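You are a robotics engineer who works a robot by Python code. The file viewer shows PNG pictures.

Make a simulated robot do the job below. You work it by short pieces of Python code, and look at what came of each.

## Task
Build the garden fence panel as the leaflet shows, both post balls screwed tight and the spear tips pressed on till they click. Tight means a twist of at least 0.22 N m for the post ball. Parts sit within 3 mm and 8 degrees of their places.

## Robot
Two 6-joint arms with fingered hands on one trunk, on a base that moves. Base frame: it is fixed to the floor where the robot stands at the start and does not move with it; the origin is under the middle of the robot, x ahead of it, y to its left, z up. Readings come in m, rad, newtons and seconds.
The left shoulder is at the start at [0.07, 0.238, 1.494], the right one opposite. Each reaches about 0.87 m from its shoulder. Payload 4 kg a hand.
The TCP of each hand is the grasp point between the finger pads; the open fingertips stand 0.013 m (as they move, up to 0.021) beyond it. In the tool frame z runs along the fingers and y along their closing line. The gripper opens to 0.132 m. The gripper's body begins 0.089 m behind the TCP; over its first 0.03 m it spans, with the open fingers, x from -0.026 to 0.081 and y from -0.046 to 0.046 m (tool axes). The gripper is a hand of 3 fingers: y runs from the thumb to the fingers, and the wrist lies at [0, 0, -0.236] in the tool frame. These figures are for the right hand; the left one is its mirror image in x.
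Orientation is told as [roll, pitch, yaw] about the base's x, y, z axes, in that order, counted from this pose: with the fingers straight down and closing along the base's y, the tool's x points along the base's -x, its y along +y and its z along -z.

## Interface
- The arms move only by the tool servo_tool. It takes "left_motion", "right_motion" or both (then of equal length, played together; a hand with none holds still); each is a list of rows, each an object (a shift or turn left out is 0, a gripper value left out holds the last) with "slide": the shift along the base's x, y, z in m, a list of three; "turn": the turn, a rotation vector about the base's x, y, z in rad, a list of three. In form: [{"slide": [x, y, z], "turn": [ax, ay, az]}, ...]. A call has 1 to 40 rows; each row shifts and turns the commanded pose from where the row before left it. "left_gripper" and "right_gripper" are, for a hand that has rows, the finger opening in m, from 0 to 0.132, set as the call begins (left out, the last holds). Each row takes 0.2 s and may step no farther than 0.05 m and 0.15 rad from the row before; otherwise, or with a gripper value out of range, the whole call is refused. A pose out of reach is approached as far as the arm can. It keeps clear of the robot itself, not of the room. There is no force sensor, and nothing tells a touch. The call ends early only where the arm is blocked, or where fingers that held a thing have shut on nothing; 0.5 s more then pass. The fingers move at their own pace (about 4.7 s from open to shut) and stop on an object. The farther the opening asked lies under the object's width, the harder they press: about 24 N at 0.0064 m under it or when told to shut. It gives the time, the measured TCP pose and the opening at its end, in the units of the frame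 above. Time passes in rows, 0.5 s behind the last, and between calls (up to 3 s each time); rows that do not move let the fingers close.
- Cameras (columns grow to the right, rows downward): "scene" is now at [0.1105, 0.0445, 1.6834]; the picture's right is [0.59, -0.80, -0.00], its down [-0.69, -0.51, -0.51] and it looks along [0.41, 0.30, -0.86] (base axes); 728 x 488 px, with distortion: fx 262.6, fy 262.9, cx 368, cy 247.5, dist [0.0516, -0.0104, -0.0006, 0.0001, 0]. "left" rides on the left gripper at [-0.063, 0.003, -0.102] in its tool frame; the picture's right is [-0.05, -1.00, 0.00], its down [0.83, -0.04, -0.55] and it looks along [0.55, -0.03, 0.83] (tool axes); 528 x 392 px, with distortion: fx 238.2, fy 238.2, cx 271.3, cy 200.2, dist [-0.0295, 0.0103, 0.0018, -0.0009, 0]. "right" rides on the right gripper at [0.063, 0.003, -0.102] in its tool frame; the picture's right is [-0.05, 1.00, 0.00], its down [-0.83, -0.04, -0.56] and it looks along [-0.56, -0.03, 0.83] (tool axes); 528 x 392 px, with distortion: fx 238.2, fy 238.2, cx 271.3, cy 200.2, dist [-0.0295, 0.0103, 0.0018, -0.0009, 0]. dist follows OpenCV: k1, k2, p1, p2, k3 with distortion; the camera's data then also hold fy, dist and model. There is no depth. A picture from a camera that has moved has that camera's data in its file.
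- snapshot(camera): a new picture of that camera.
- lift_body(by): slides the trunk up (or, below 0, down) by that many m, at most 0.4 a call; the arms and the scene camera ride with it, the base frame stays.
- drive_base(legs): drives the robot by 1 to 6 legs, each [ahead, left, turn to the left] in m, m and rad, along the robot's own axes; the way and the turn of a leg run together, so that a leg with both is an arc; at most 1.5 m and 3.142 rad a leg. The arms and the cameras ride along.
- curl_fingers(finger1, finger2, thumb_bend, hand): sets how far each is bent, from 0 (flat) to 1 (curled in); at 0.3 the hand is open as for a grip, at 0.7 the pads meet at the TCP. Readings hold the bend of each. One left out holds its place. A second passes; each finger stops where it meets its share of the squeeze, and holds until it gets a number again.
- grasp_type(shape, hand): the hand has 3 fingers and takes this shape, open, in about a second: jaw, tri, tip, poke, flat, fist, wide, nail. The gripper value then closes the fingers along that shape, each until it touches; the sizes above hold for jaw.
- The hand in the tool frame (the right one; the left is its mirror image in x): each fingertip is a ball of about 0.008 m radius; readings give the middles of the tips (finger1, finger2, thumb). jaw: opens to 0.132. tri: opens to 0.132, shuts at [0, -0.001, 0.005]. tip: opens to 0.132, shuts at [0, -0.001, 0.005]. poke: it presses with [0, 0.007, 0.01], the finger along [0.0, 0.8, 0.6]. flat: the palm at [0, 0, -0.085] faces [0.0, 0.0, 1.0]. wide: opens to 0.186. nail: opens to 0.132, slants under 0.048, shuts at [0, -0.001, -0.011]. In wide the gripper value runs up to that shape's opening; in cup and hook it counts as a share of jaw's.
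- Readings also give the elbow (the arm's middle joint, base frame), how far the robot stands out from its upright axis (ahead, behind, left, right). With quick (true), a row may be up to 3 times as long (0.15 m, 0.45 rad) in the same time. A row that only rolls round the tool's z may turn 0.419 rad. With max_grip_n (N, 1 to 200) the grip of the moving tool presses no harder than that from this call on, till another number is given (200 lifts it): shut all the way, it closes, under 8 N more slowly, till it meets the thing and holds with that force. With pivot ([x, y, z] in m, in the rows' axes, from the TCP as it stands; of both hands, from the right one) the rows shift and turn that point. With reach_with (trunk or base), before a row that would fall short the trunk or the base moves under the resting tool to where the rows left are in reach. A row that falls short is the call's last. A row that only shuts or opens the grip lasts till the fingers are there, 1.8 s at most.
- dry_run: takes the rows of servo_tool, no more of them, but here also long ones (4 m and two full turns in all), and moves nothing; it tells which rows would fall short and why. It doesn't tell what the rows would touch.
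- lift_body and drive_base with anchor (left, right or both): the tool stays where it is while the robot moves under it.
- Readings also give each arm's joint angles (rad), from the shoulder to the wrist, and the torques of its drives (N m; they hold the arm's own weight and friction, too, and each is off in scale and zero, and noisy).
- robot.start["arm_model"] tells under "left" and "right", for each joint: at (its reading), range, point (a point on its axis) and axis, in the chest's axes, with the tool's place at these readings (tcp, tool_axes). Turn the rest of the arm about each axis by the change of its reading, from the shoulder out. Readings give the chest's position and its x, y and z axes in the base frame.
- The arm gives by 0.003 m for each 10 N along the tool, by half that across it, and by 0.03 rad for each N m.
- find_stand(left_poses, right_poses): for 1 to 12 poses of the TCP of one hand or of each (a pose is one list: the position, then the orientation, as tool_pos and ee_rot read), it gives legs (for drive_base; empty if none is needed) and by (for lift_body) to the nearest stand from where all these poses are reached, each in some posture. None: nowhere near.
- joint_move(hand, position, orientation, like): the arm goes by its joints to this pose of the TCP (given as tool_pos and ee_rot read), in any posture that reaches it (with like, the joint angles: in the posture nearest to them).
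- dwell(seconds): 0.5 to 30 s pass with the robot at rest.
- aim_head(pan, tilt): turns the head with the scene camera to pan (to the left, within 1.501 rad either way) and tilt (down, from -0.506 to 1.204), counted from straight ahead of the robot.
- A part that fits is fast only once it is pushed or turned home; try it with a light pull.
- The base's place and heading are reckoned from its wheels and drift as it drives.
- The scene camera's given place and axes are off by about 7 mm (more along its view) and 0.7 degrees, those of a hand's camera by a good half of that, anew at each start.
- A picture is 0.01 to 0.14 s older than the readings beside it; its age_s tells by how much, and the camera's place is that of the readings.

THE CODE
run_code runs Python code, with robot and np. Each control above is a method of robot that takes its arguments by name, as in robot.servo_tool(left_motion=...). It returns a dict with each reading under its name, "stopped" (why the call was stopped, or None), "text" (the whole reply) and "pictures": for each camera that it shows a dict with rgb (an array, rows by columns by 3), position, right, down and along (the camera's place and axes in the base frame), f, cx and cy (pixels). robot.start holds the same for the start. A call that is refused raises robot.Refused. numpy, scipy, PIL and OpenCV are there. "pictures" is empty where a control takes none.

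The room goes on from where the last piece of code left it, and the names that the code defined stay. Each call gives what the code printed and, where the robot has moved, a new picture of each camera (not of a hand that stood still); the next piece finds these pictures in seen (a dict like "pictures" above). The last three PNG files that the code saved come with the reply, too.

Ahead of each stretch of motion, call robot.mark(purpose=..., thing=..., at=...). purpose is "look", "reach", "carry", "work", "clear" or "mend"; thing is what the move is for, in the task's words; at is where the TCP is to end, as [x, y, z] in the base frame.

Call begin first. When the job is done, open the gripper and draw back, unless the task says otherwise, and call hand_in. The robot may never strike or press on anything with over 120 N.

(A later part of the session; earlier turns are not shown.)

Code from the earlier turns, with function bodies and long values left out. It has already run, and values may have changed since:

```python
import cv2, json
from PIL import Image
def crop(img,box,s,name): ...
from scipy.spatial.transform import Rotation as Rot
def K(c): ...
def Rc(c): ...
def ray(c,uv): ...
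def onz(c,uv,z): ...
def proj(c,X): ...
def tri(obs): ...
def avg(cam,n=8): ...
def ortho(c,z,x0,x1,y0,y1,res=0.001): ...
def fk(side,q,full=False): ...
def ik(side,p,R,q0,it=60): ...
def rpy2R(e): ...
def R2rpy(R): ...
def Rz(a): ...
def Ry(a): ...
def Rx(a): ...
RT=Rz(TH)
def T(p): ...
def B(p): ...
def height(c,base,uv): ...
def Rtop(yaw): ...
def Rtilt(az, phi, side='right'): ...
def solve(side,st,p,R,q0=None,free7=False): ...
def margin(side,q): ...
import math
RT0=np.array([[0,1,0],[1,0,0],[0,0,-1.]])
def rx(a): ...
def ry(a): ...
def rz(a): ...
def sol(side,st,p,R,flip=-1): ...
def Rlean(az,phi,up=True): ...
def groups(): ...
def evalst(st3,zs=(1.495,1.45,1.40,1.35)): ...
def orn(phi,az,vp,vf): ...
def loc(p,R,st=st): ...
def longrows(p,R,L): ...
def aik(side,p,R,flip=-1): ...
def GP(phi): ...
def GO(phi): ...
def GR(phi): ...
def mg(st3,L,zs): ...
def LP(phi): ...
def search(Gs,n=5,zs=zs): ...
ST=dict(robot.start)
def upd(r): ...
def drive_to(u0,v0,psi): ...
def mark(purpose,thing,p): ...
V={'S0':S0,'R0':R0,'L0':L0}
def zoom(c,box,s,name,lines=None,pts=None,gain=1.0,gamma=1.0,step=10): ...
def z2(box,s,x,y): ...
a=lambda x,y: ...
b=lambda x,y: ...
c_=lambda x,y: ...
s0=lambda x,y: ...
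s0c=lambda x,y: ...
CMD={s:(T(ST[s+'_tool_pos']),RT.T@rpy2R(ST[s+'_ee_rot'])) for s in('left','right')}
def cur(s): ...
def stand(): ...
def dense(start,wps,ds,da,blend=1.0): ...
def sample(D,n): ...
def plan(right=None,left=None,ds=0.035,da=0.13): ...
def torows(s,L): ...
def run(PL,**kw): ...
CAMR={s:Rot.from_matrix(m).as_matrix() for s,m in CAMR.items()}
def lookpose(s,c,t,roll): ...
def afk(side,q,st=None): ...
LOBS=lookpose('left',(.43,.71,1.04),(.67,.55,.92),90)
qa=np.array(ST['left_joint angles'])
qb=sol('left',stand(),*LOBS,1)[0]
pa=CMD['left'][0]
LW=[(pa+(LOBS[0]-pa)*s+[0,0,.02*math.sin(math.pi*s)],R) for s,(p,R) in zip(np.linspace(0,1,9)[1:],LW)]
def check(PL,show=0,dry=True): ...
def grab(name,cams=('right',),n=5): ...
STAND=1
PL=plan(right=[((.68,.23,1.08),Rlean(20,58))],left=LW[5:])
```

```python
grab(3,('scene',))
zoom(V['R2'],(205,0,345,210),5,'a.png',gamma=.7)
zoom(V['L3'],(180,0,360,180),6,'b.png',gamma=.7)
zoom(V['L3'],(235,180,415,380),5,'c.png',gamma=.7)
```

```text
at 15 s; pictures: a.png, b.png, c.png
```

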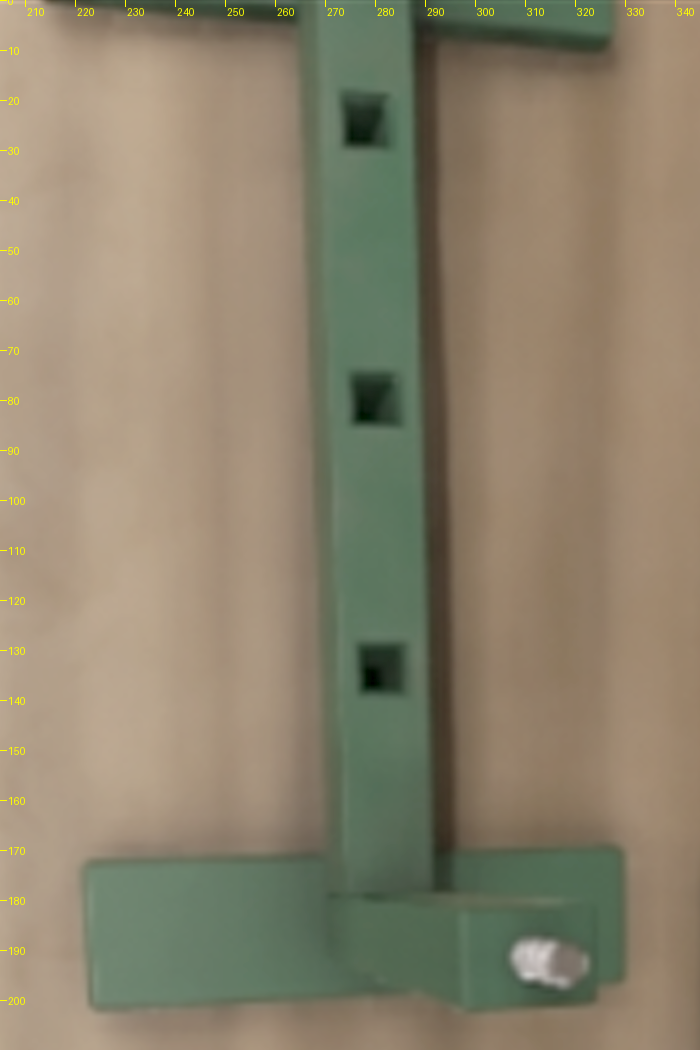

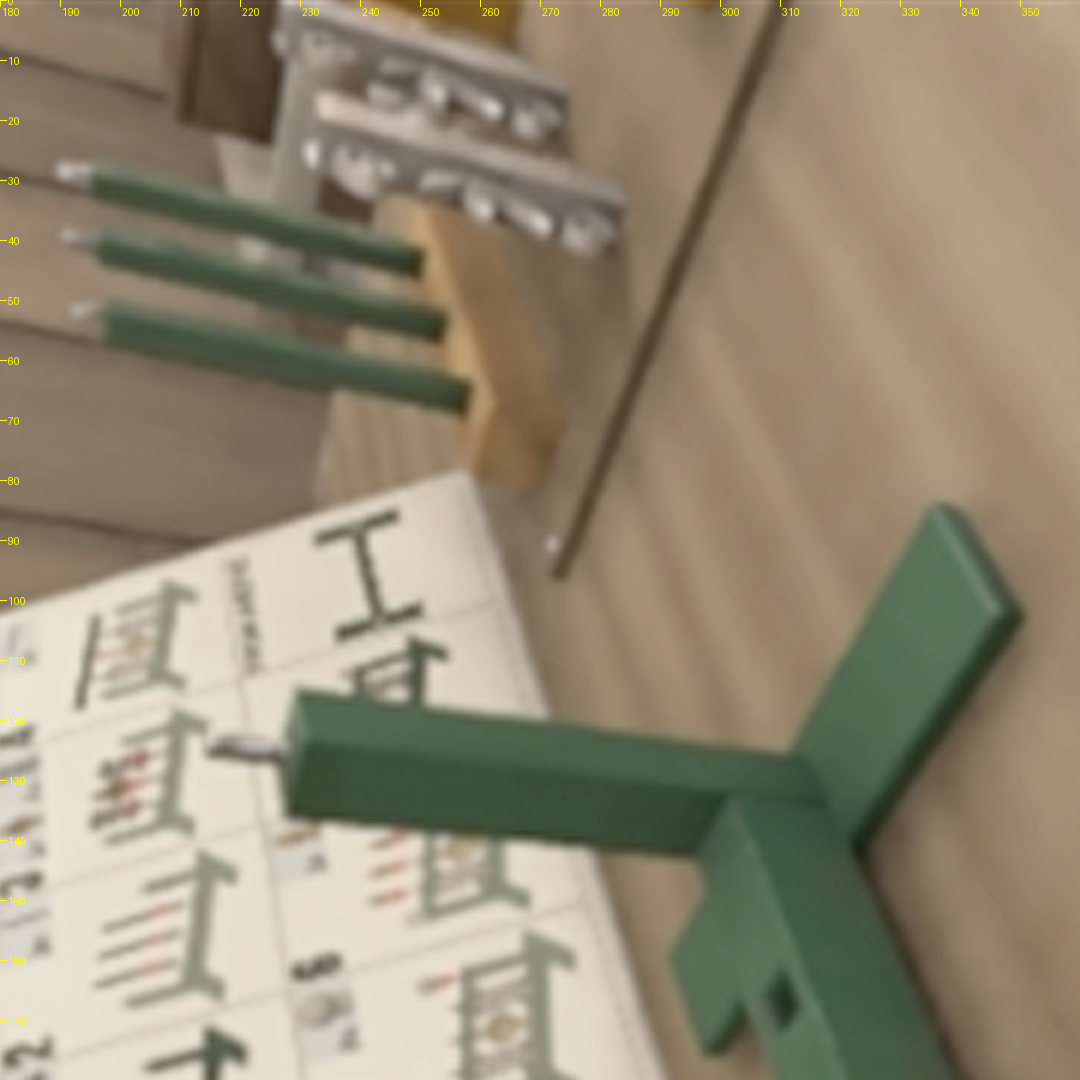

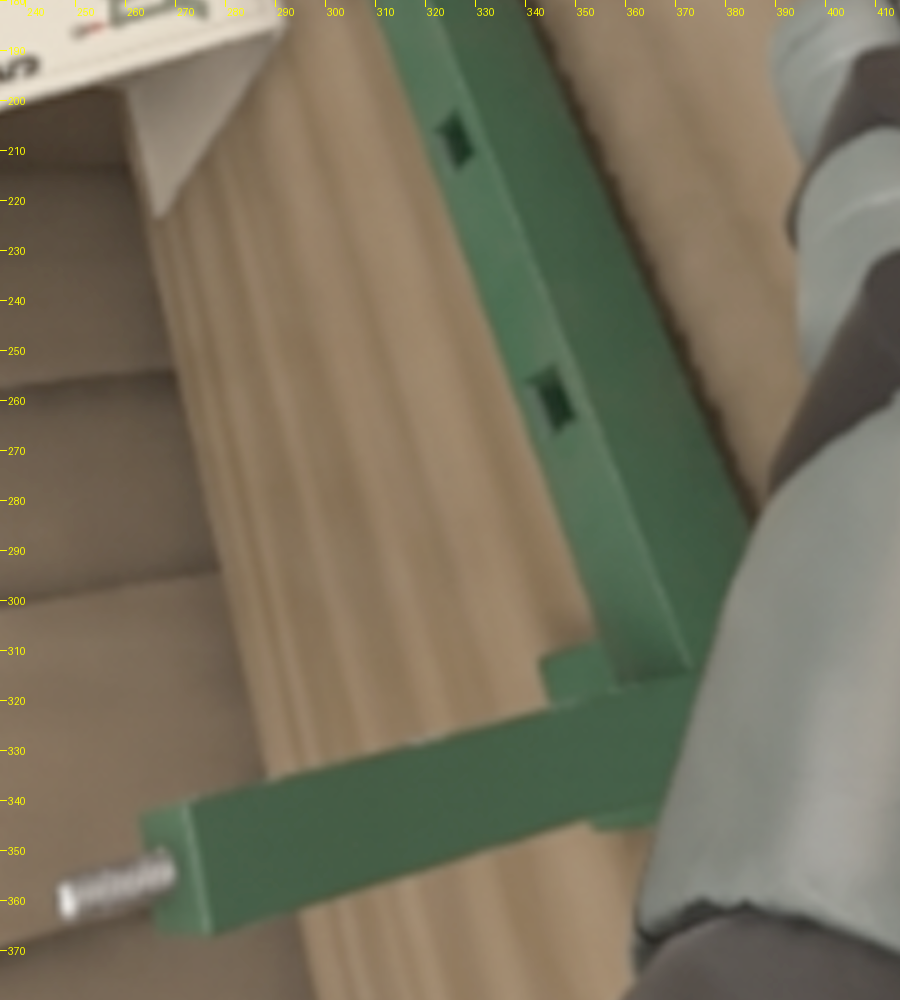

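```python
from scipy.optimize import least_squares
from scipy.ndimage import map_coordinates
for k in('S0','R0','L0'): V[k]=dict(V[k]);V[k]['stand']=0;V[k]['cam']={'S':'scene','R':'right','L':'left'}[k[0]]
V['S1']['stand']=1;V['S1']['cam']='scene'
PAR={};PRI={}
def addp(n,v,s): PAR[n]=np.atleast_1d(np.array(v,float));PRI[n]=(PAR[n].copy(),np.broadcast_to(np.array(s,float),PAR[n].shape).copy())
addp('right',np.zeros(6),[.003]*3+[.006]*3);addp('left',np.zeros(6),[.003]*3+[.006]*3);addp('scene',np.zeros(6),[.006,.006,.01]+[.01]*3)
def cam(n,par=None):
    par=par or PAR;c=V[n];R=Rot.from_matrix(RT.T@Rc(c)).as_matrix() if '_R' not in c else c['_R'];c['_R']=R
    p=T(c['position']);d=par[c['cam']];p=p+R@d[:3];R=R@cv2.Rodrigues(d[3:])[0]
    if 'n'+n in par:
        e=par['n'+n];E=cv2.Rodrigues(e[3:])[0];o=c['tcp'][0] if 'tcp' in c else p;p=o+E@(p-o)+e[:3];R=E@R
    if 'st%d'%c['stand'] in par:
        e=par['st%d'%c['stand']];E=rz(e[2]);o=np.array([.65,.3,0]);p=o+E@(p-o)+[e[0],e[1],0];R=E@R
    return dict(position=p,right=R[:,0],down=R[:,1],along=R[:,2],f=c['f'],fy=c['fy'],cx=c['cx'],cy=c['cy'],dist=c['dist'],rgb=c['rgb'])
def proj(c,X):
    Y=(np.atleast_2d(np.array(X,float))-c['position'])@Rc(c);x=Y[:,0]/Y[:,2];y=Y[:,1]/Y[:,2];k1,k2,p1,p2,_=c['dist'];r=x*x+y*y;g=1+k1*r+k2*r*r
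    return np.c_[c['f']*(x*g+2*p1*x*y+p2*(r+2*x*x))+c['cx'],c['fy']*(y*g+p1*(r+2*y*y)+2*p2*x*y)+c['cy']]
OBS={}   # key -> (view, fn(par)->Nx3, uv Nx2, normals or None, sigma)
def fit(free,keys=None,verbose=True):
    keys=keys or list(OBS);views=sorted({OBS[k][0] for k in keys});free=list(free)
    if 'noise' in free:
        free.remove('noise')
        for n in views:
            if 'n'+n not in PAR: addp('n'+n,np.zeros(6),[.0005]*3+[.0012]*3)
            free.append('n'+n)
    sz=np.cumsum([0]+[len(PAR[k]) for k in free]);sc=np.concatenate([np.minimum(PRI[k][1],.003) for k in free])
    def unpack(x):
        p=dict(PAR);x=x*sc
        for i,k in enumerate(free):p[k]=x[sz[i]:sz[i+1]]
        return p
    def res1(p,C,k):
        n,fn,uv,nr,s=OBS[k];e=proj(C[n],fn(p))-uv
        return e.ravel() if nr is None else (e*nr).sum(1)
    def f(x):
        p=unpack(x);C={n:cam(n,p) for n in views}
        e=np.concatenate([(lambda r:r/(1+(r/.8)**2)**.25/OBS[k][4])(res1(p,C,k)) for k in keys])
        return np.concatenate([e]+[(p[k]-PRI[k][0])/PRI[k][1] for k in free])
    s=least_squares(f,np.concatenate([PAR[k] for k in free])/sc,max_nfev=40);PAR.update(unpack(s.x))
    sd=np.sqrt(np.diag(np.linalg.inv(s.jac.T@s.jac)))*sc
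    if verbose:
        for i,k in enumerate(free):
            if k[0]!='n' or verbose>1: print(k,PAR[k],'+-',np.round(sd[sz[i]:sz[i+1]]*1e3,1))
        C={n:cam(n) for n in views};print({k:(len(OBS[k][2]),round(float(np.sqrt(np.mean(res1(PAR,C,k)**2))),2)) for k in keys})
addp('F',[.675,.547,.825,0],[.05,.05,.05,.1])
# hole pitch, post offset, half width, post half v, post height, foot depth, foot half length, foot half width, hole half, stud height
addp('Fd',[.078,.156,.014,.011,.112,.03,.08,.022,.007,.024],.02)
def FW(p,X): return np.array(X,float)@rz(p['F'][3]).T+p['F'][:3]
def fpt(p,n):
    hp,pp,w,pv,ph,fd,fl,fw,hs,sh=p['Fd']
    if n[0]=='h': return [0,(2-int(n[1]))*hp,0]
    y=pp if n[1]=='L' else -pp
    if n[0]=='s': return [0,y,ph+sh]
    a=1 if n[2]=='+' else -1;b=1 if n[3]=='+' else -1
    return [a*w,y+b*pv,ph] if n[0]=='p' else [a*fl,y+b*fw,-fd]
def fobs(view,d,s=.5): OBS['fp'+view]=(view,lambda p,ns=list(d):FW(p,[fpt(p,n) for n in ns]),np.array(list(d.values()),float),None,s)
z=lambda x,y:z2((220,160),5,x,y);fobs('R1',{'h3':z(508,503),'h2':z(787,543),'fR--':z(183,62),'fR-+':z(381,98),'fR+-':z(86,572),'pR--':z(135,972),'pR-+':z(263,986),'pR+-':z(110,1050),'pR++':z(226,1063)})
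z=lambda x,y:z2((205,0),5,x,y);fobs('R2',{'h1':z(367,119),'h2':z(376,399),'h3':z(383,668),'fR-+':z(83,859),'fR--':z(89,1010),'fR++':z(623,846),'fR+-':z(625,982),'pR-+':z(462,909),'pR--':z(464,1011),'pR+-':z(598,1004),'pR++':z(597,902),'sR':z(567,965)})
z=lambda x,y:z2((180,0),6,x,y);y_=lambda x,y:z2((235,180),5,x,y)
fobs('L3',{'h3':z(775,1003),'h2':y_(452,141),'h1':y_(551,400),'fR--':z(936,502),'fR-+':z(1007,612),'fR+-':z(670,958),'fR++':z(703,1054),'pR--':z(298,687),'pR++':z(286,816),'sR':z(211,746),'sL':y_(66,901),'pL--':y_(189,802),'pL-+':y_(209,936),'pL+-':y_(140,816)})
z=lambda x,y:z2((220,235),7,x,y);fobs('S1',{'h1':z(399,410),'h2':z(564,361),'h3':z(723,313),'fL-+':z(214,698),'fL--':z(325,659),'fL+-':z(286,328),'fR++':z(793,182),'fR--':z(984,445),'sL':z(99,298)})
fit(['F','Fd','right','left','scene','noise'])
```

```text
F [ 0.6813  0.5578  0.8279 -0.0122] +- [1.3 1.6 2.8 3.9]
Fd [0.0791 0.1586 0.0145 0.0104 0.1261 0.0365 0.0929 0.0241 0.007  0.0211] +- [ 0.6  1.   0.2  0.2  1.   0.8  0.7  0.3 20.   0.5]
right [-0.0014 -0.0005 -0.0009  0.0024  0.0025  0.0015] +- [1.  1.1 2.1 2.3 2.4 3.6]
left [ 0.0012  0.0002  0.0018 -0.003   0.0017 -0.0017] +- [2.1 2.1 2.1 4.1 2.9 2.7]
scene [-0.0026 -0.0046 -0.0092  0.0047 -0.0093  0.0022] +- [4.6 4.5 5.3 4.8 5.  5. ]
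{'fpR1': (9, 0.35), 'fpR2': (12, 0.28), 'fpL3': (14, 0.42), 'fpS1': (9, 0.18)}
at 15 s; pictures: none, as the robot has not moved
```

```python
def boxedges(lo,hi):
    E=[]
    for ax in range(3):
        o=[k for k in range(3) if k!=ax]
        for a in(0,1):
            for b in(0,1):
                p=np.zeros(3);p[o[0]]=(lo,hi)[a][o[0]];p[o[1]]=(lo,hi)[b][o[1]];q=p.copy();p[ax]=lo[ax];q[ax]=hi[ax]
                n1=np.zeros(3);n1[o[0]]=2*a-1;n2=np.zeros(3);n2[o[1]]=2*b-1;E.append((p,q,n1,n2))
    return E
UE=boxedges([0,0,0],[1,1,1])
def fboxes(p):
    hp,pp,w,pv,ph,fd,fl,fw,hs,sh=p['Fd'];L=[[[-w,-pp,-fd],[w,pp,0]]]
    for y in(pp,-pp): L+=[[[-w,y-pv,-fd],[w,y+pv,ph]],[[-fl,y-fw,-fd-.006],[fl,y+fw,-fd]]]
    return np.array(L),rz(p['F'][3]),p['F'][:3]
def hidden(o,X,Bx):
    d=o-X;d=d/np.linalg.norm(d);X=X+d*.002
    with np.errstate(divide='ignore',invalid='ignore'):
        t=(Bx-X)/d;tn=t.min(1).max(1);tf=t.max(1).min(1)
    return bool(((tn<tf)&(tf>0)).any())
def prof(c,uv,n,t,ss,wid=1.5):
    xy=uv+ss[:,None,None]*n+np.linspace(-wid,wid,3)[None,:,None]*t
    return cv2.remap(c['rgb'].astype(np.float32) if 'rf' not in c else c['rf'],xy[...,0].astype(np.float32),xy[...,1].astype(np.float32),cv2.INTER_CUBIC).mean(1)
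isgreen=lambda c:c[1]>1.17*c[0]+2 and c[1]>1.1*c[2]
def isfinger(c): return c.max()<165 and c[0]<c[1]+4 and c[1]<1.17*c[0]+2
def edgeobs(key,view,model,test=isgreen,rng=2.5,sp=6,sig=.6,skip=None,bottom=False,bad=isfinger):
    c=cam(view);c['rf']=c['rgb'].astype(np.float32);Bx,R,t=model(PAR);o=(c['position']-t)@R;H,W=c['rgb'].shape[:2];I=[];U=[];UV=[];N=[]
    ss=np.arange(-rng-2.5,rng+2.51,.25)
    for i,(lo,hi) in enumerate(Bx):
        for a,b,n1,n2 in UE:
            A,Bb=lo+a*(hi-lo),lo+b*(hi-lo)
            if ((o-A)@n1)*((o-A)@n2)>0: continue
            if not bottom and (n1[2]<0 or n2[2]<0): continue
            if min((R@A+t-c['position'])@c['along'],(R@Bb+t-c['position'])@c['along'])<.02: continue
            e=proj(c,[R@A+t,R@Bb+t]);L=np.linalg.norm(e[1]-e[0]);m=int(min(14,L/sp))
            for s in (np.arange(m)+.5)/max(m,1):
                X=A+s*(Bb-A)
                if hidden(o,X+(n1+n2)*.0015,Bx): continue
                e=proj(c,[R@X+t,R@(X+(Bb-A)*.01)+t,R@(X+(n1+n2)*.001)+t]);uv=e[0]
                if not(6<uv[0]<W-6 and 6<uv[1]<H-6) or (skip and skip(uv)): continue
                tg=e[1]-uv;tg/=np.linalg.norm(tg);n=np.array([-tg[1],tg[0]]);n*=np.sign(n@(e[2]-uv))
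                pr=prof(c,uv,n,tg,ss);g=np.abs(np.gradient(pr@[.5,.35,.15]));k=10+int(np.argmax(g[10:-10]))
                if g[k]<1.2 or k in(10,len(g)-11) or not test(pr[k-8]) or test(pr[k+9]) or bad(pr[k+9]): continue
                w=np.maximum(g[k-5:k+6]-.5*g[k],0);I.append(i);U.append(a+s*(b-a));UV.append(uv+n*(w@ss[k-5:k+6])/w.sum());N.append(n)
    I=np.array(I,int);U=np.array(U)
    def fn(p):
        Bx,R,t=model(p);return (Bx[I,0]+U*(Bx[I,1]-Bx[I,0]))@R.T+t
    if len(I): OBS[key+view]=(view,fn,np.array(UV),np.array(N),sig)
    return len(I)
def wire(model):
    Bx,R,t=model(PAR);return [[R@a+t,R@b+t] for lo,hi in Bx for a,b,_,_ in boxedges(lo,hi)]
for it in range(2):
    for v in('R1','R2','R3','L2','L3','S3'): edgeobs('fe',v,fboxes,rng=3 if it==0 else 1.5)
    fit(['F','Fd','right','left','scene','noise'],verbose=it)
A=zoom(V['R0'],(100,170,165,235),8,None,gamma=.8);A2=zoom(V['R2'],(380,135,445,235),8,None,gamma=.8);A3=zoom(V['R3'],(380,135,445,235),8,None,gamma=.8)
def hcat(ims,name):
    I=Image.new('RGB',(sum(i.width for i in ims),max(i.height for i in ims)));x=0
    for i in ims:I.paste(i,(x,0));x+=i.width
    I.save(name)
hcat([A,A2,A3],'a.png')
hcat([zoom(V['R2'],(250,300,370,392),6,None,gamma=.8),zoom(V['R3'],(325,230,425,350),6,None,gamma=.8)],'b.png')
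```

```text
F [ 0.6823  0.5586  0.8262 -0.0139] +- [0.6 0.6 0.9 1.9]
Fd [0.0794 0.1592 0.0141 0.0105 0.1272 0.036  0.0939 0.0247 0.007  0.0213] +- [ 0.4  0.4  0.1  0.1  0.5  0.4  0.3  0.2 20.   0.4]
right [-0.0005 -0.0007 -0.0008  0.0024  0.0002  0.0024] +- [0.5 0.6 1.3 1.6 1.2 1.9]
left [ 0.0014 -0.0004  0.0004 -0.0074  0.0036 -0.0015] +- [1.  1.1 1.5 2.2 1.8 1.6]
scene [-0.0023 -0.0043 -0.0109  0.0041 -0.0093  0.0036] +- [4.2 4.3 3.4 4.4 4.6 3.5]
{'fpR1': (9, 0.49), 'fpR2': (12, 0.31), 'fpL3': (14, 0.47), 'fpS1': (9, 0.23), 'feR1': (34, 0.25), 'feR2': (43, 0.33), 'feR3': (48, 0.23), 'feL2': (60, 0.32), 'feL3': (75, 0.21), 'feS3': (26, 0.15)}
at 15 s; pictures: a.png, b.png
```

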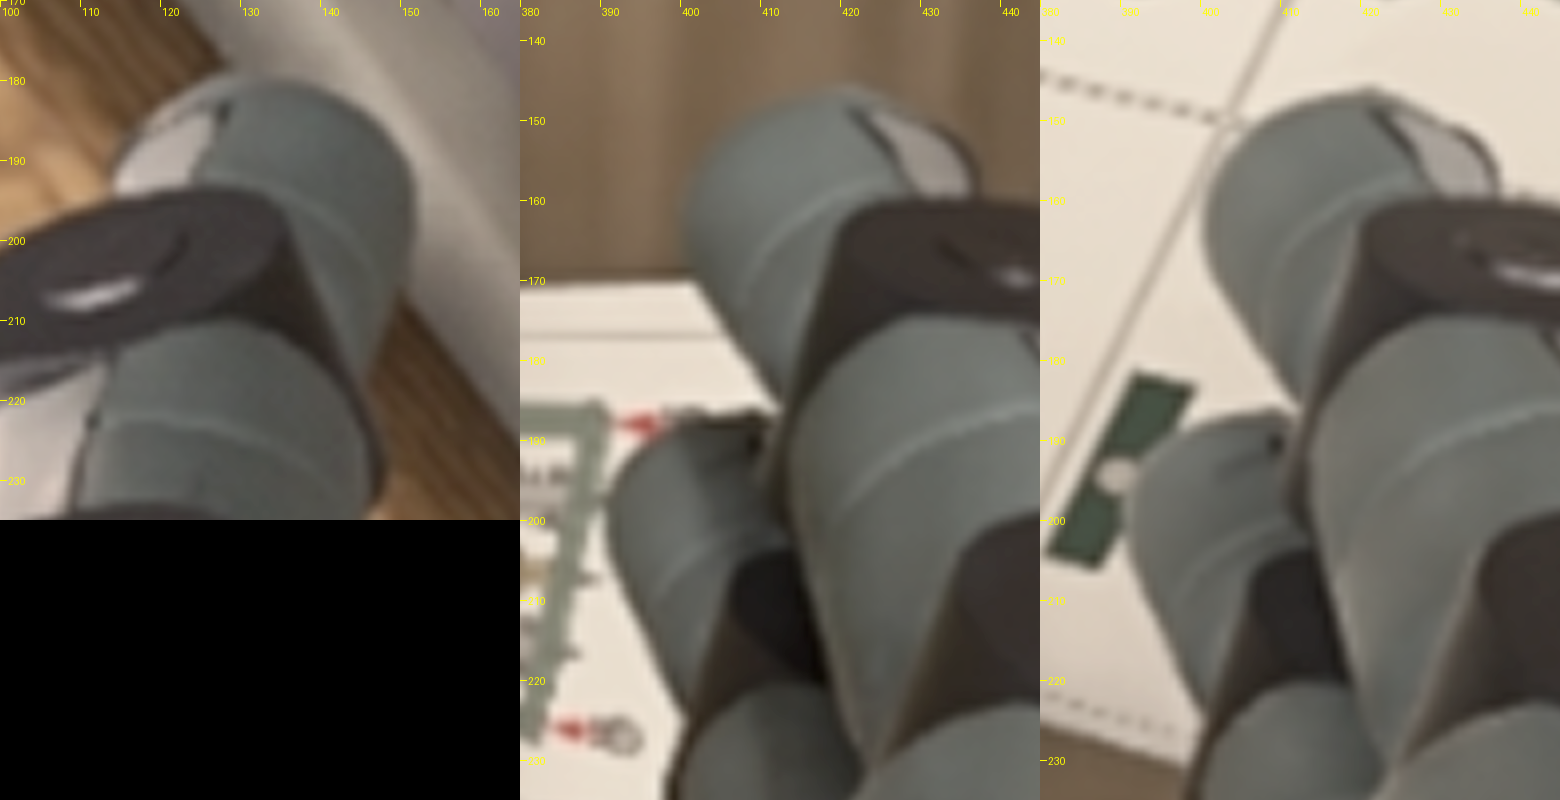

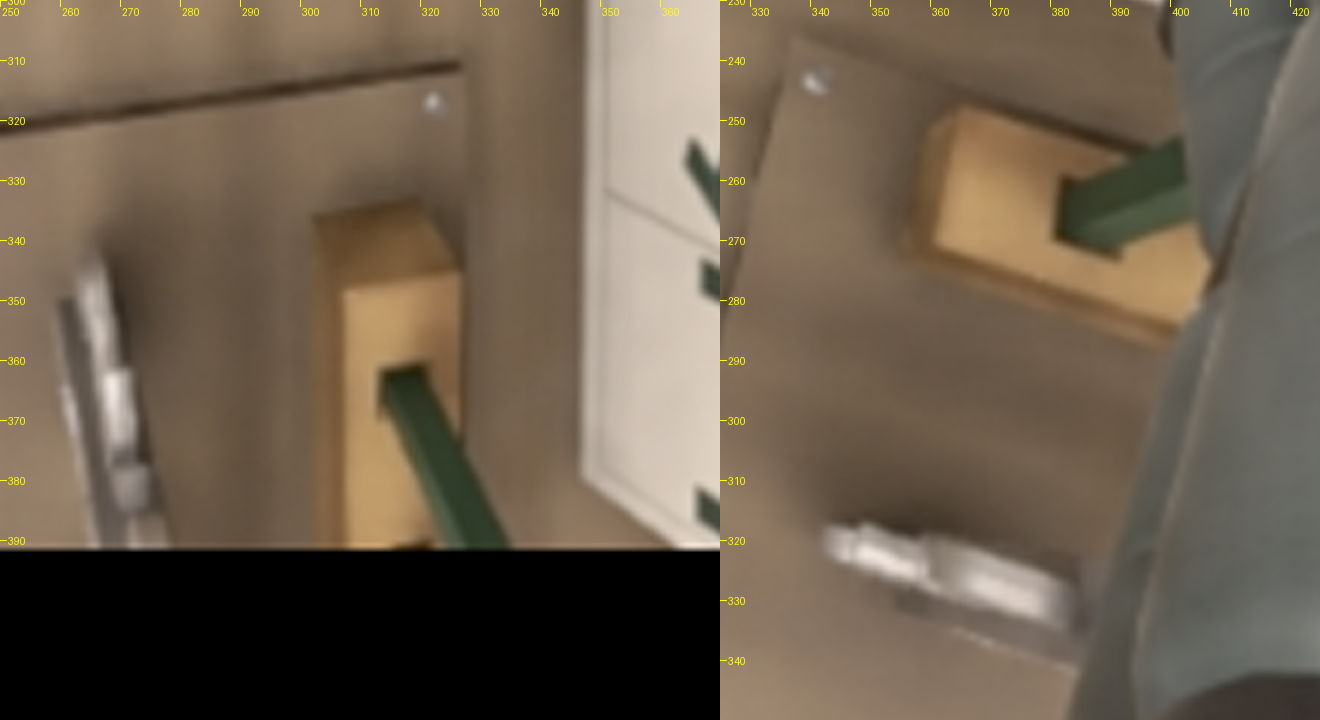

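```python
# pickets: centre of the middle one at rack top, yaw; pitch, half width, height of shoulder, pin height
addp('P',[.738,.02,.825,-.014],[.05,.05,.05,.02]);addp('Pd',[.06,.006,.15,.014],.02)
def pboxes(p):
    a,w,h,ph=p['Pd'];return np.array([[[-w,y-w,0],[w,y+w,h]] for y in(a,0,-a)]),rz(p['P'][3]),p['P'][:3]
def ppt(p,n):
    a,w,h,ph=p['Pd'];return rz(p['P'][3])@np.array([0,(2-int(n[1]))*a,{'b':0,'s':h,'t':h+ph}[n[0]]])+p['P'][:3]
def pobs(view,d,s=.6): OBS['pp'+view]=(view,lambda p,ns=list(d):np.array([ppt(p,n) for n in ns]),np.array(list(d.values()),float),None,s)
z=lambda x,y:z2((180,0),6,x,y);pobs('L3',{'t1':z(72,311),'s1':z(104,318),'b1':z(465,396),'t2':z(63,235),'s2':z(97,245),'b2':z(441,326),'t3':z(58,170),'s3':z(92,179),'b3':z(420,264)})
pobs('R2',{'b1':z2((250,300),6,404,393)});pobs('R3',{'b1':z2((325,230),6,370,218)})
z=lambda x,y:z2((390,190),7,x,y);pobs('S1',{'b1':z(206,341),'b2':z(302,313),'b3':z(396,285),'t2':z(360,93),'t3':z(467,62)})
fit(['P','Pd'],[k for k in OBS if k[0]=='p'],0)
for it in range(2):
    for v in('R2','R3','L2','L3','S1'): edgeobs('pe',v,pboxes,rng=1.5,sp=4,bad=lambda c:False if v[0]!='R' else isfinger(c))
    fit(['F','Fd','P','Pd','right','left','scene','noise'],verbose=it)
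def circ(c,X,r):
    d=X-c['position'];d/=np.linalg.norm(d);a=np.cross(d,[.3,.5,1]);a/=np.linalg.norm(a);b=np.cross(d,a)
    return [X+r*(a*math.cos(t)+b*math.sin(t)) for t in np.linspace(0,2*math.pi,25)]
def tcpof(n):
    p,R=V[n]['tcp'];e=PAR.get('n'+n,np.zeros(6));return p+e[:3],cv2.Rodrigues(e[3:])[0]@R
def tipwire(n,view=None):
    p,R=tcpof(n);return [circ(cam(view or n),p+R@np.array(t),.008) for t in V[n]['tips']]
hcat([zoom(cam('R3'),(100,170,165,235),6,None,tipwire('R3')),zoom(cam('R3'),(380,135,445,235),6,None,tipwire('R3')),zoom(cam('L3'),(180,10,280,90),6,None,wire(pboxes))],'a.png')
```

```text
F [ 0.6823  0.5586  0.8262 -0.0142] +- [0.6 0.6 0.9 1.9]
Fd [0.0795 0.1592 0.0141 0.0105 0.1272 0.036  0.0939 0.0247 0.007  0.0213] +- [ 0.4  0.4  0.1  0.1  0.5  0.4  0.3  0.2 20.   0.4]
P [ 0.7291  0.0209  0.8256 -0.011 ] +- [1.  1.6 1.5 7.4]
Pd [0.0599 0.0057 0.1544 0.0133] +- [0.8 0.1 1.4 1.2]
right [-0.0005 -0.0006 -0.0008  0.0026  0.0002  0.0025] +- [0.5 0.6 1.3 1.5 1.1 1.8]
left [ 0.0014 -0.0002  0.0004 -0.0069  0.0036 -0.0014] +- [0.9 0.9 1.5 1.8 1.6 1.5]
scene [ 0.0001 -0.0042 -0.0099  0.004  -0.012   0.0042] +- [3.8 3.9 3.  4.1 4.  2.3]
{'fpR1': (9, 0.5), 'fpR2': (12, 0.31), 'fpL3': (14, 0.47), 'fpS1': (9, 0.23), 'feR1': (34, 0.25), 'feR2': (43, 0.33), 'feR3': (48, 0.23), 'feL2': (60, 0.32), 'feL3': (75, 0.21), 'feS3': (26, 0.15), 'ppL3': (9, 0.21), 'ppR2': (1, 0.37), 'ppR3': (1, 0.05), 'ppS1': (5, 0.3), 'peR2': (3, 0.15), 'peR3': (6, 0.22), 'peL2': (4, 0.18), 'peL3': (24, 0.31), 'peS1': (36, 0.2)}
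at 15 s; pictures: a.png
```

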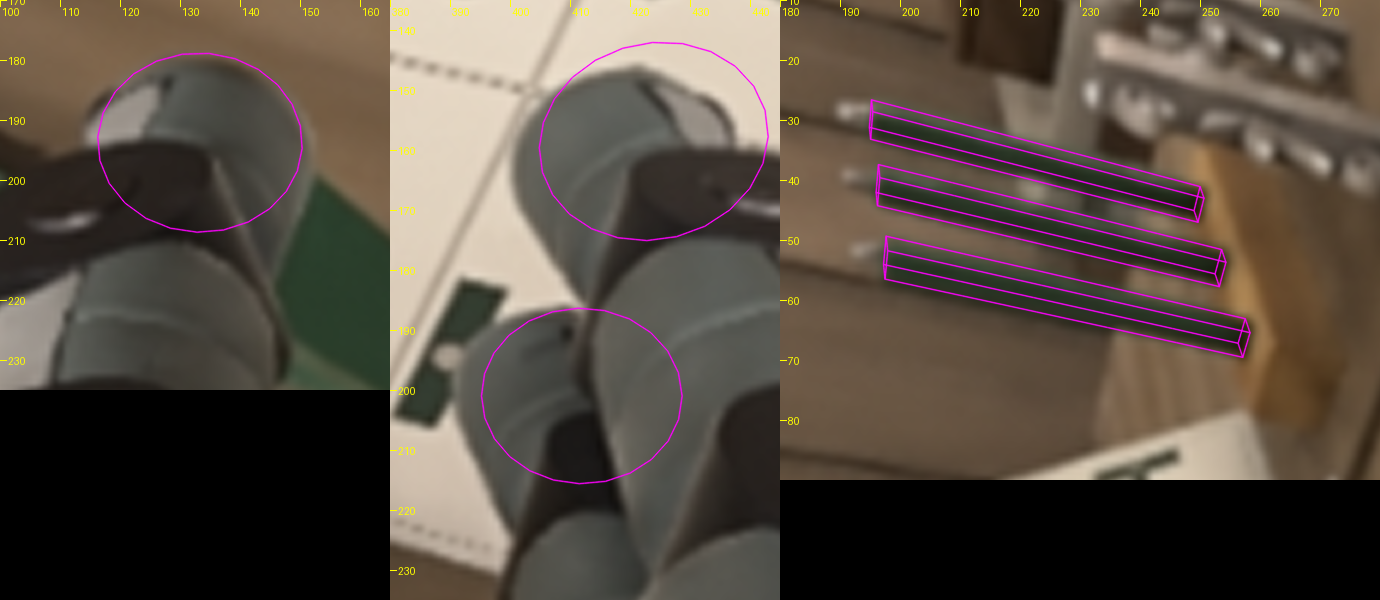

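```python
RPK=Rlean(-0.7,45)
def pkgrasp(i):
    X=ppt(PAR,'b%d'%i);X[2]=0.957;return X-RPK@[0,-0.0005,0.002]
g=pkgrasp(1)
PL=plan(right=[(g-.085*RPK[:,2]+[0,.03,.02],Rlean(3,47)),(g-.05*RPK[:,2],RPK,.02)],ds=.025)
if check(PL):
    mark('reach','picket',g)
    r=run(PL,right_gripper=0.04)
```

```text
right 10 rows; margins [ 0.5   0.99 -0.    0.54  2.2   1.39 -0.07] min|j6| 0.42 step 0.37 end [-0.25  1.06  0.    1.63  0.67 -0.62  2.1 ]
right hand would fall short: row 5 (row 5: joint 6 at its end (1 is at the shoulder); short by 0.012 m and 0.035 rad; another posture of the arm reaches the last pose; with reach_with the robot looks for a place from which the rows are in reach)
right
at 15 s; pictures: scene
```

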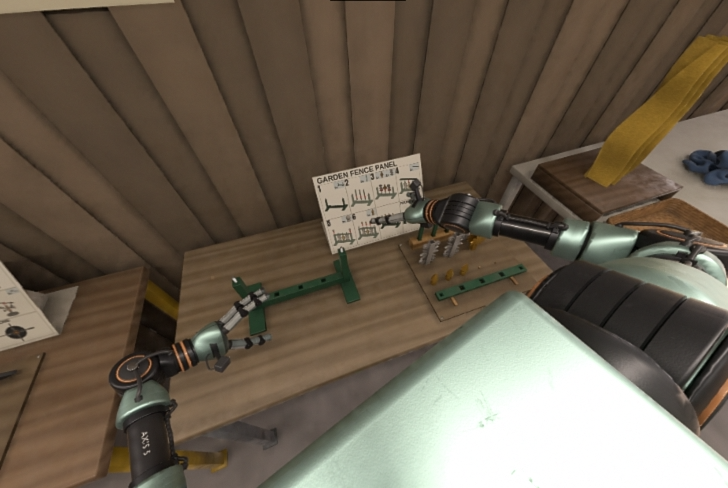

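```python
PL=plan(right=[((.682,.135,1.02),Rlean(11,47)),(g-.05*RPK[:,2],RPK,.02)],ds=.025)
if check(PL):
    mark('reach','picket',g)
    r=run(PL,right_gripper=0.04)
```

```text
right 9 rows; margins [0.78 1.23 0.14 0.56 2.12 1.39 0.81] min|j6| 0.46 step 0.06 end [-0.25  1.06  0.    1.63  0.67 -0.62  2.1 ]
right at [0.6916 0.0792 0.9937] err mm [-1.4 -1.6 -0.1] mrad [0. 1. 2.] w 0.0367 t 16.9 stopped None
at 17 s; pictures: scene, right
```

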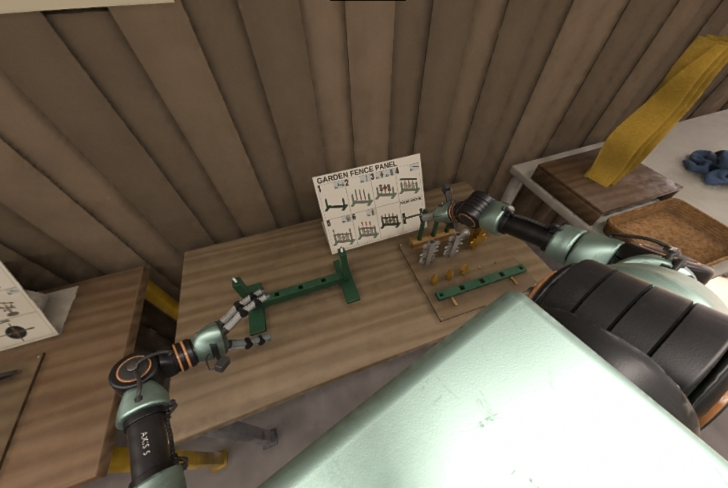

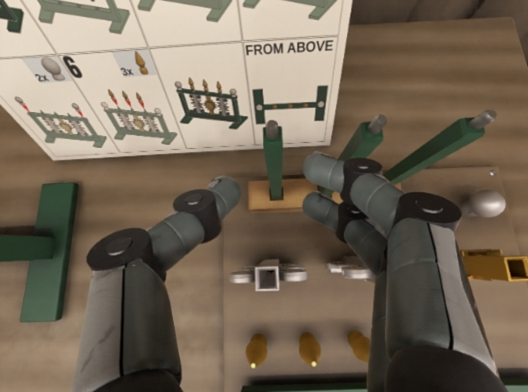

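```python
grab(4,('right','left'));print(ST['right_fingertips'],ST['right_bend'])
def intool(n,uv,x):
    o,d=ray(cam(n),uv);p,R=tcpof(n);o=(o-p)@R;d=d@R;return o+d*(x-o[0])/d[0]
for uv in[(364,164),(431,203)]:print(intool('R4',uv,.022))
for uv in[(194,200),(118,246)]:print(intool('R4',uv,.011))
for uv in[(443,168),(470,215)]:print('open',intool('R3',uv,.022))
zoom(cam('R4'),(190,100,510,310),4,'a.png',wire(pboxes)+tipwire('R4'),gamma=.8,step=20)
zoom(cam('L4'),(120,0,300,100),6,'b.png',tipwire('R4','L4'),gamma=.8,step=20)
zoom(cam('R4'),(20,30,340,160),4,'c.png',step=1000)
```

```text
[[0.0122, 0.0239, 0.0045], [-0.012, 0.0239, 0.0055], [-0.0003, -0.0259, 0.0032]] [0.6, 0.6, 0.59]
[ 0.022   0.0362 -0.0169]
[ 0.022   0.0467 -0.0449]
[ 0.011  -0.0328 -0.0197]
[ 0.011  -0.0512 -0.0453]
open [ 0.022   0.0623 -0.0244]
open [ 0.022   0.0529 -0.0522]
at 17 s; pictures: a.png, b.png, c.png
```

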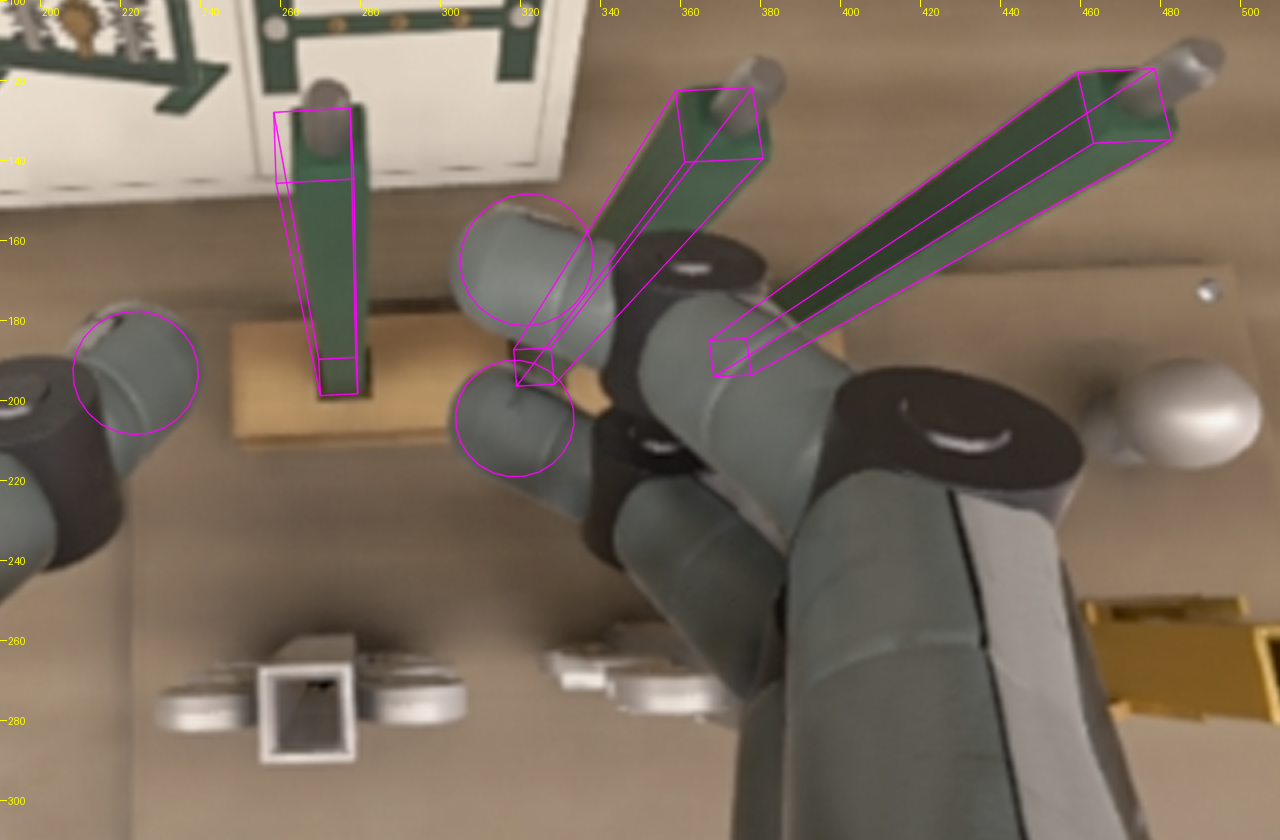

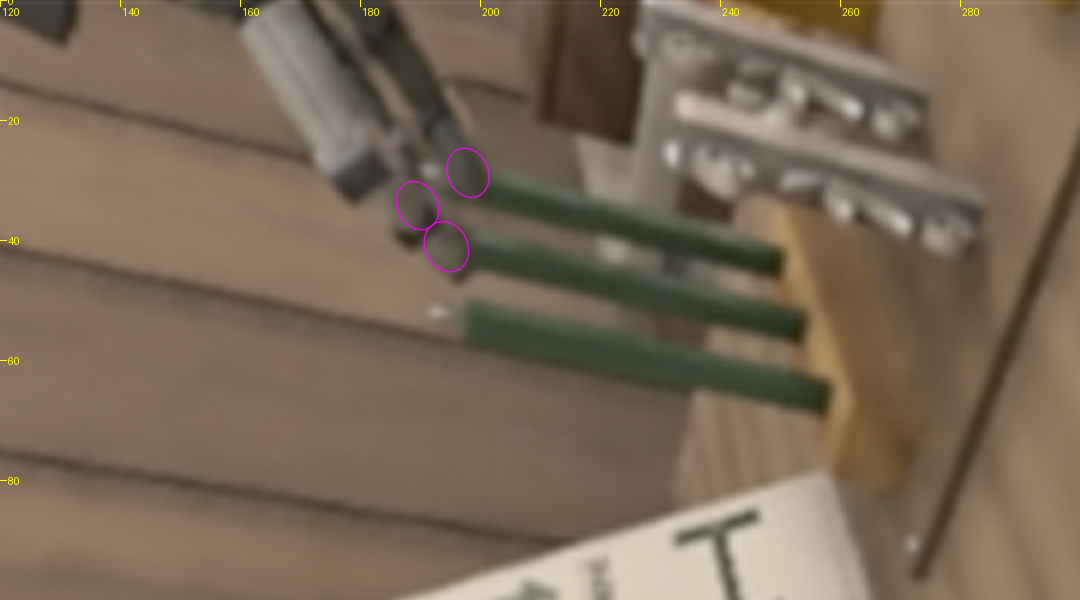

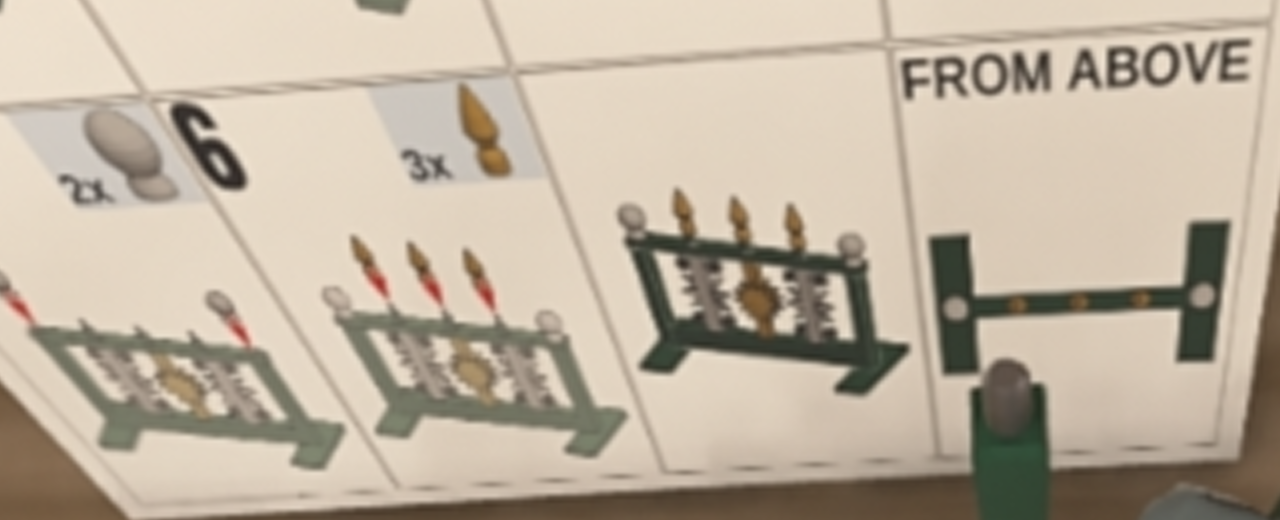

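```python
for k in[k for k in OBS if k.startswith('pe')]: del OBS[k]
addp('Pt',np.zeros(6),.0015)
def ppt(p,n):
    a,w,h,ph=p['Pd'];i=int(n[1]);z={'b':0,'s':h,'t':h+ph}[n[0]];t=p['Pt'][2*i-2:2*i]*z/h
    return rz(p['P'][3])@np.array([t[0],(2-i)*a+t[1],z])+p['P'][:3]
z=lambda x,y:z2((190,100),4,x,y)
pobs('R4',{'s1':z(330,141),'t1':z(326,98),'s2':z(723,123),'t2':z(760,76),'s3':z(1130,103),'t3':z(1197,56),'b1':z(344,374)},.4)
def pt(name,obs,s=.4):
    X,_=tri([(cam(v),uv) for v,uv in obs.items()]);addp(name,X,.05)
    for v,uv in obs.items(): OBS['x'+name+v]=(v,lambda p,n=name:p[n][None],np.array([uv],float),None,s)
pt('scrBL',{'R2':z2((250,300),6,433,102),'R3':z2((325,230),6,96,82),'L3':z2((180,0),6,552,546),'S1':z2((390,190),7,75,382)})
for v in('R4',): edgeobs('fe',v,fboxes,rng=2)
def fitq(free,keys=None):
    fit(free,keys,0);print({k:np.round(PAR[k],4).tolist() for k in free if k!='noise'})
fitq(['F','Fd','P','Pd','Pt','scrBL','right','left','scene','noise']);print(PAR['nR4'])
for i in(1,2,3):print(ppt(PAR,'b%d'%i),ppt(PAR,'s%d'%i))
save=dict(CMD)
for phi in(45,50,54):
  for i in(1,3):
    RPK=Rlean(-.7,phi);g=pkgrasp(i);CMD['right']=(g,RPK);h=FW(PAR,fpt(PAR,'h%d'%i))
    PL=plan(right=[(g+[0,0,.04],RPK,.012),((.745,g[1]+.08,1.02),Rlean(18,phi)),((.75,.28,1.06),Rlean(60,phi)),((.745,.42,1.07),Rlean(85,phi)),((h[0],h[1],1.02),Rlean(89.2,phi))])
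    check(PL,dry=False)
CMD.update(save)
```

```text
{'F': [0.6822, 0.5587, 0.8261, -0.0132], 'Fd': [0.0796, 0.1594, 0.0142, 0.0105, 0.1275, 0.036, 0.0942, 0.0248, 0.007, 0.0213], 'P': [0.7294, 0.0195, 0.8248, -0.0125], 'Pd': [0.0597, 0.006, 0.1552, 0.0126], 'Pt': [0.0, -0.0004, 0.0, 0.0007, 0.0003, 0.0007], 'scrBL': [0.7547, 0.1447, 0.7887], 'right': [-0.0008, -0.0005, -0.0013, 0.0027, 0.0008, 0.0012], 'left': [0.0013, -0.0006, -0.0002, -0.0078, 0.0039, -0.0014], 'scene': [-0.0006, -0.0046, -0.0109, 0.0035, -0.0112, 0.0039]}
[-0.0002  0.0002 -0.0001 -0.0002  0.0001  0.0006]
[0.7302 0.0792 0.8248] [0.7302 0.0788 0.9799]
[0.7294 0.0195 0.8248] [0.7294 0.0202 0.9799]
[ 0.7287 -0.0402  0.8248] [ 0.729  -0.0395  0.9799]
right 24 rows; margins [1.1  0.16 0.38 1.   1.61 0.41 1.15] min|j6| 0.66 step 0.34 end [ 0.67 -0.1   0.    1.03  0.67 -1.45  0.31]
right 21 rows; margins [1.13 0.45 0.26 1.02 1.42 0.4  1.68] min|j6| 0.55 step 0.9 end [ 0.53  0.23  0.    1.24  0.97 -1.59  0.27]
right 24 rows; margins [1.04 0.19 0.35 0.98 1.49 0.44 1.08] min|j6| 0.54 step 0.28 end [ 0.65 -0.07  0.    1.02  0.78 -1.41  0.27]
right 21 rows; margins [1.06 0.47 0.25 1.   1.28 0.44 1.73] min|j6| 0.43 step 0.98 end [ 0.52  0.25  0.    1.2   1.08 -1.55  0.23]
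right 24 rows; margins [1.   0.2  0.32 0.94 1.39 0.47 1.01] min|j6| 0.44 step 0.27 end [ 0.64 -0.06  0.    1.    0.87 -1.38  0.23]
right 21 rows; margins [1.02 0.49 0.25 0.96 1.15 0.47 1.81] min|j6| 0.33 step 1.1 end [ 0.51  0.27  0.    1.16  1.16 -1.52  0.18]
at 17 s; pictures: none, as the robot has not moved
```

```python
CMD['right']=(CMD['right'][0]+[0,-.0015,0],CMD['right'][1])
RPK=Rlean(-.7,50)
def pkgrasp(i):
    X=ppt(PAR,'s%d'%i);X[2]=0.957;return X-RPK@[0,-0.0007,0.0035]
g=pkgrasp(1)
PL=plan(right=[(g,RPK)],ds=.012)
if check(PL):
    r=run(PL,right_gripper=0.028);grab(5,('right','left'));print(ST['right_fingertips'])
    hcat([zoom(cam('R5'),(200,120,350,260),5,None,wire(pboxes)+tipwire('R5'),gamma=.8),zoom(cam('L5'),(160,10,240,90),8,None,tipwire('R5','L5'),gamma=.8)],'a.png')
```

```text
right 6 rows; margins [0.91 1.   0.28 0.9  2.2  1.4  0.93] min|j6| 0.53 step 0.05 end [-0.08  0.83  0.    1.41  0.64 -0.53  1.84]
right at [0.7266 0.0782 0.9608] err mm [-0.9  0.   1.6] mrad [-1.  4.  4.] w 0.027 t 18.4 stopped None
[[0.0121, 0.0215, 0.0055], [-0.0122, 0.0217, 0.0052], [-0.0003, -0.0227, 0.0042]]
at 18 s; pictures: scene, right, a.png
```

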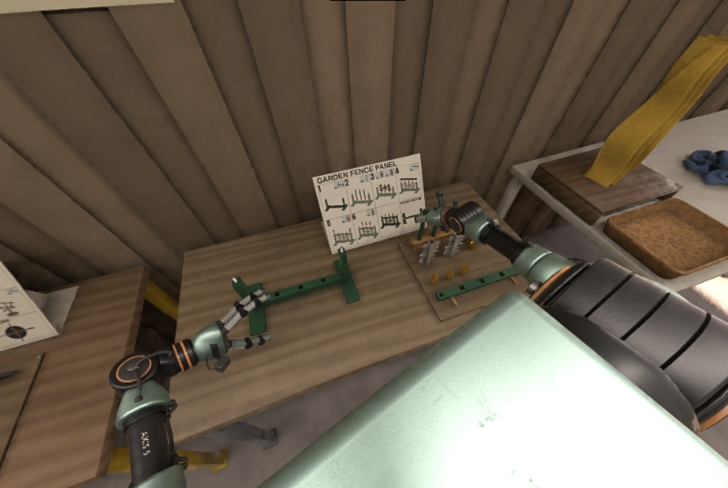

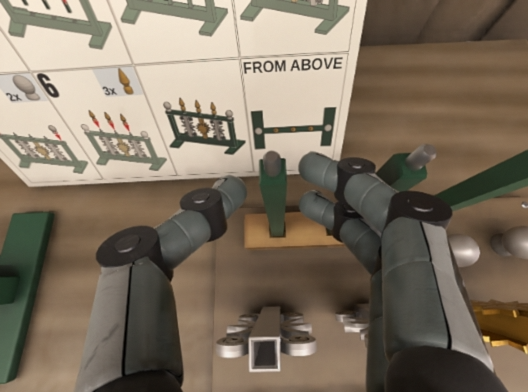

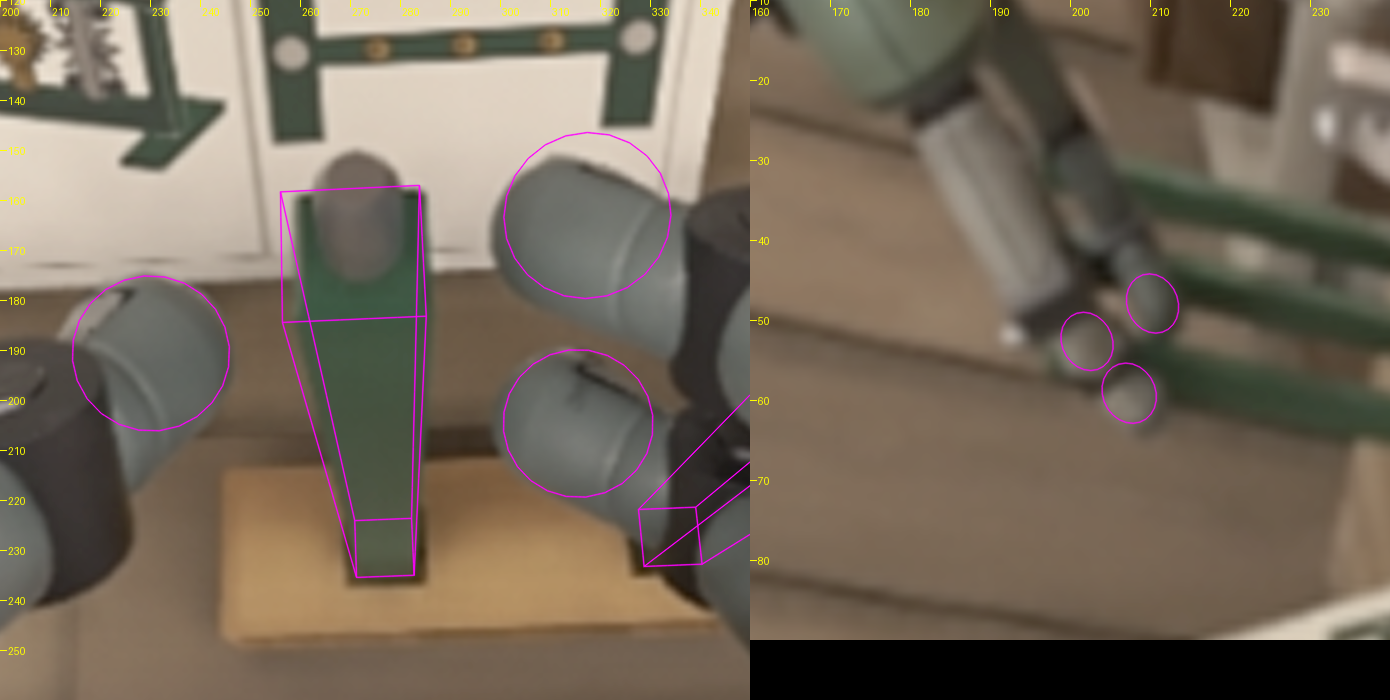

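```python
def grip(w,side='right',n=1,**kw):
    r=run({side:[CMD[side]]*n},**{side+'_gripper':w},**kw);print(r[side+'_fingertips']);return r
r=grip(0.0);grab(6)
zoom(cam('R6'),(200,120,350,260),5,'a.png',wire(pboxes),gamma=.8)
```

```text
right at [0.7269 0.0785 0.9606] err mm [-0.6  0.3  1.4] mrad [-3.  6.  3.] w 0.0085 t 20.5 stopped None
[[0.0128, 0.0094, 0.0056], [-0.0122, 0.011, 0.0047], [0.0001, -0.0119, 0.0022]]
at 21 s; pictures: scene, right, a.png
```

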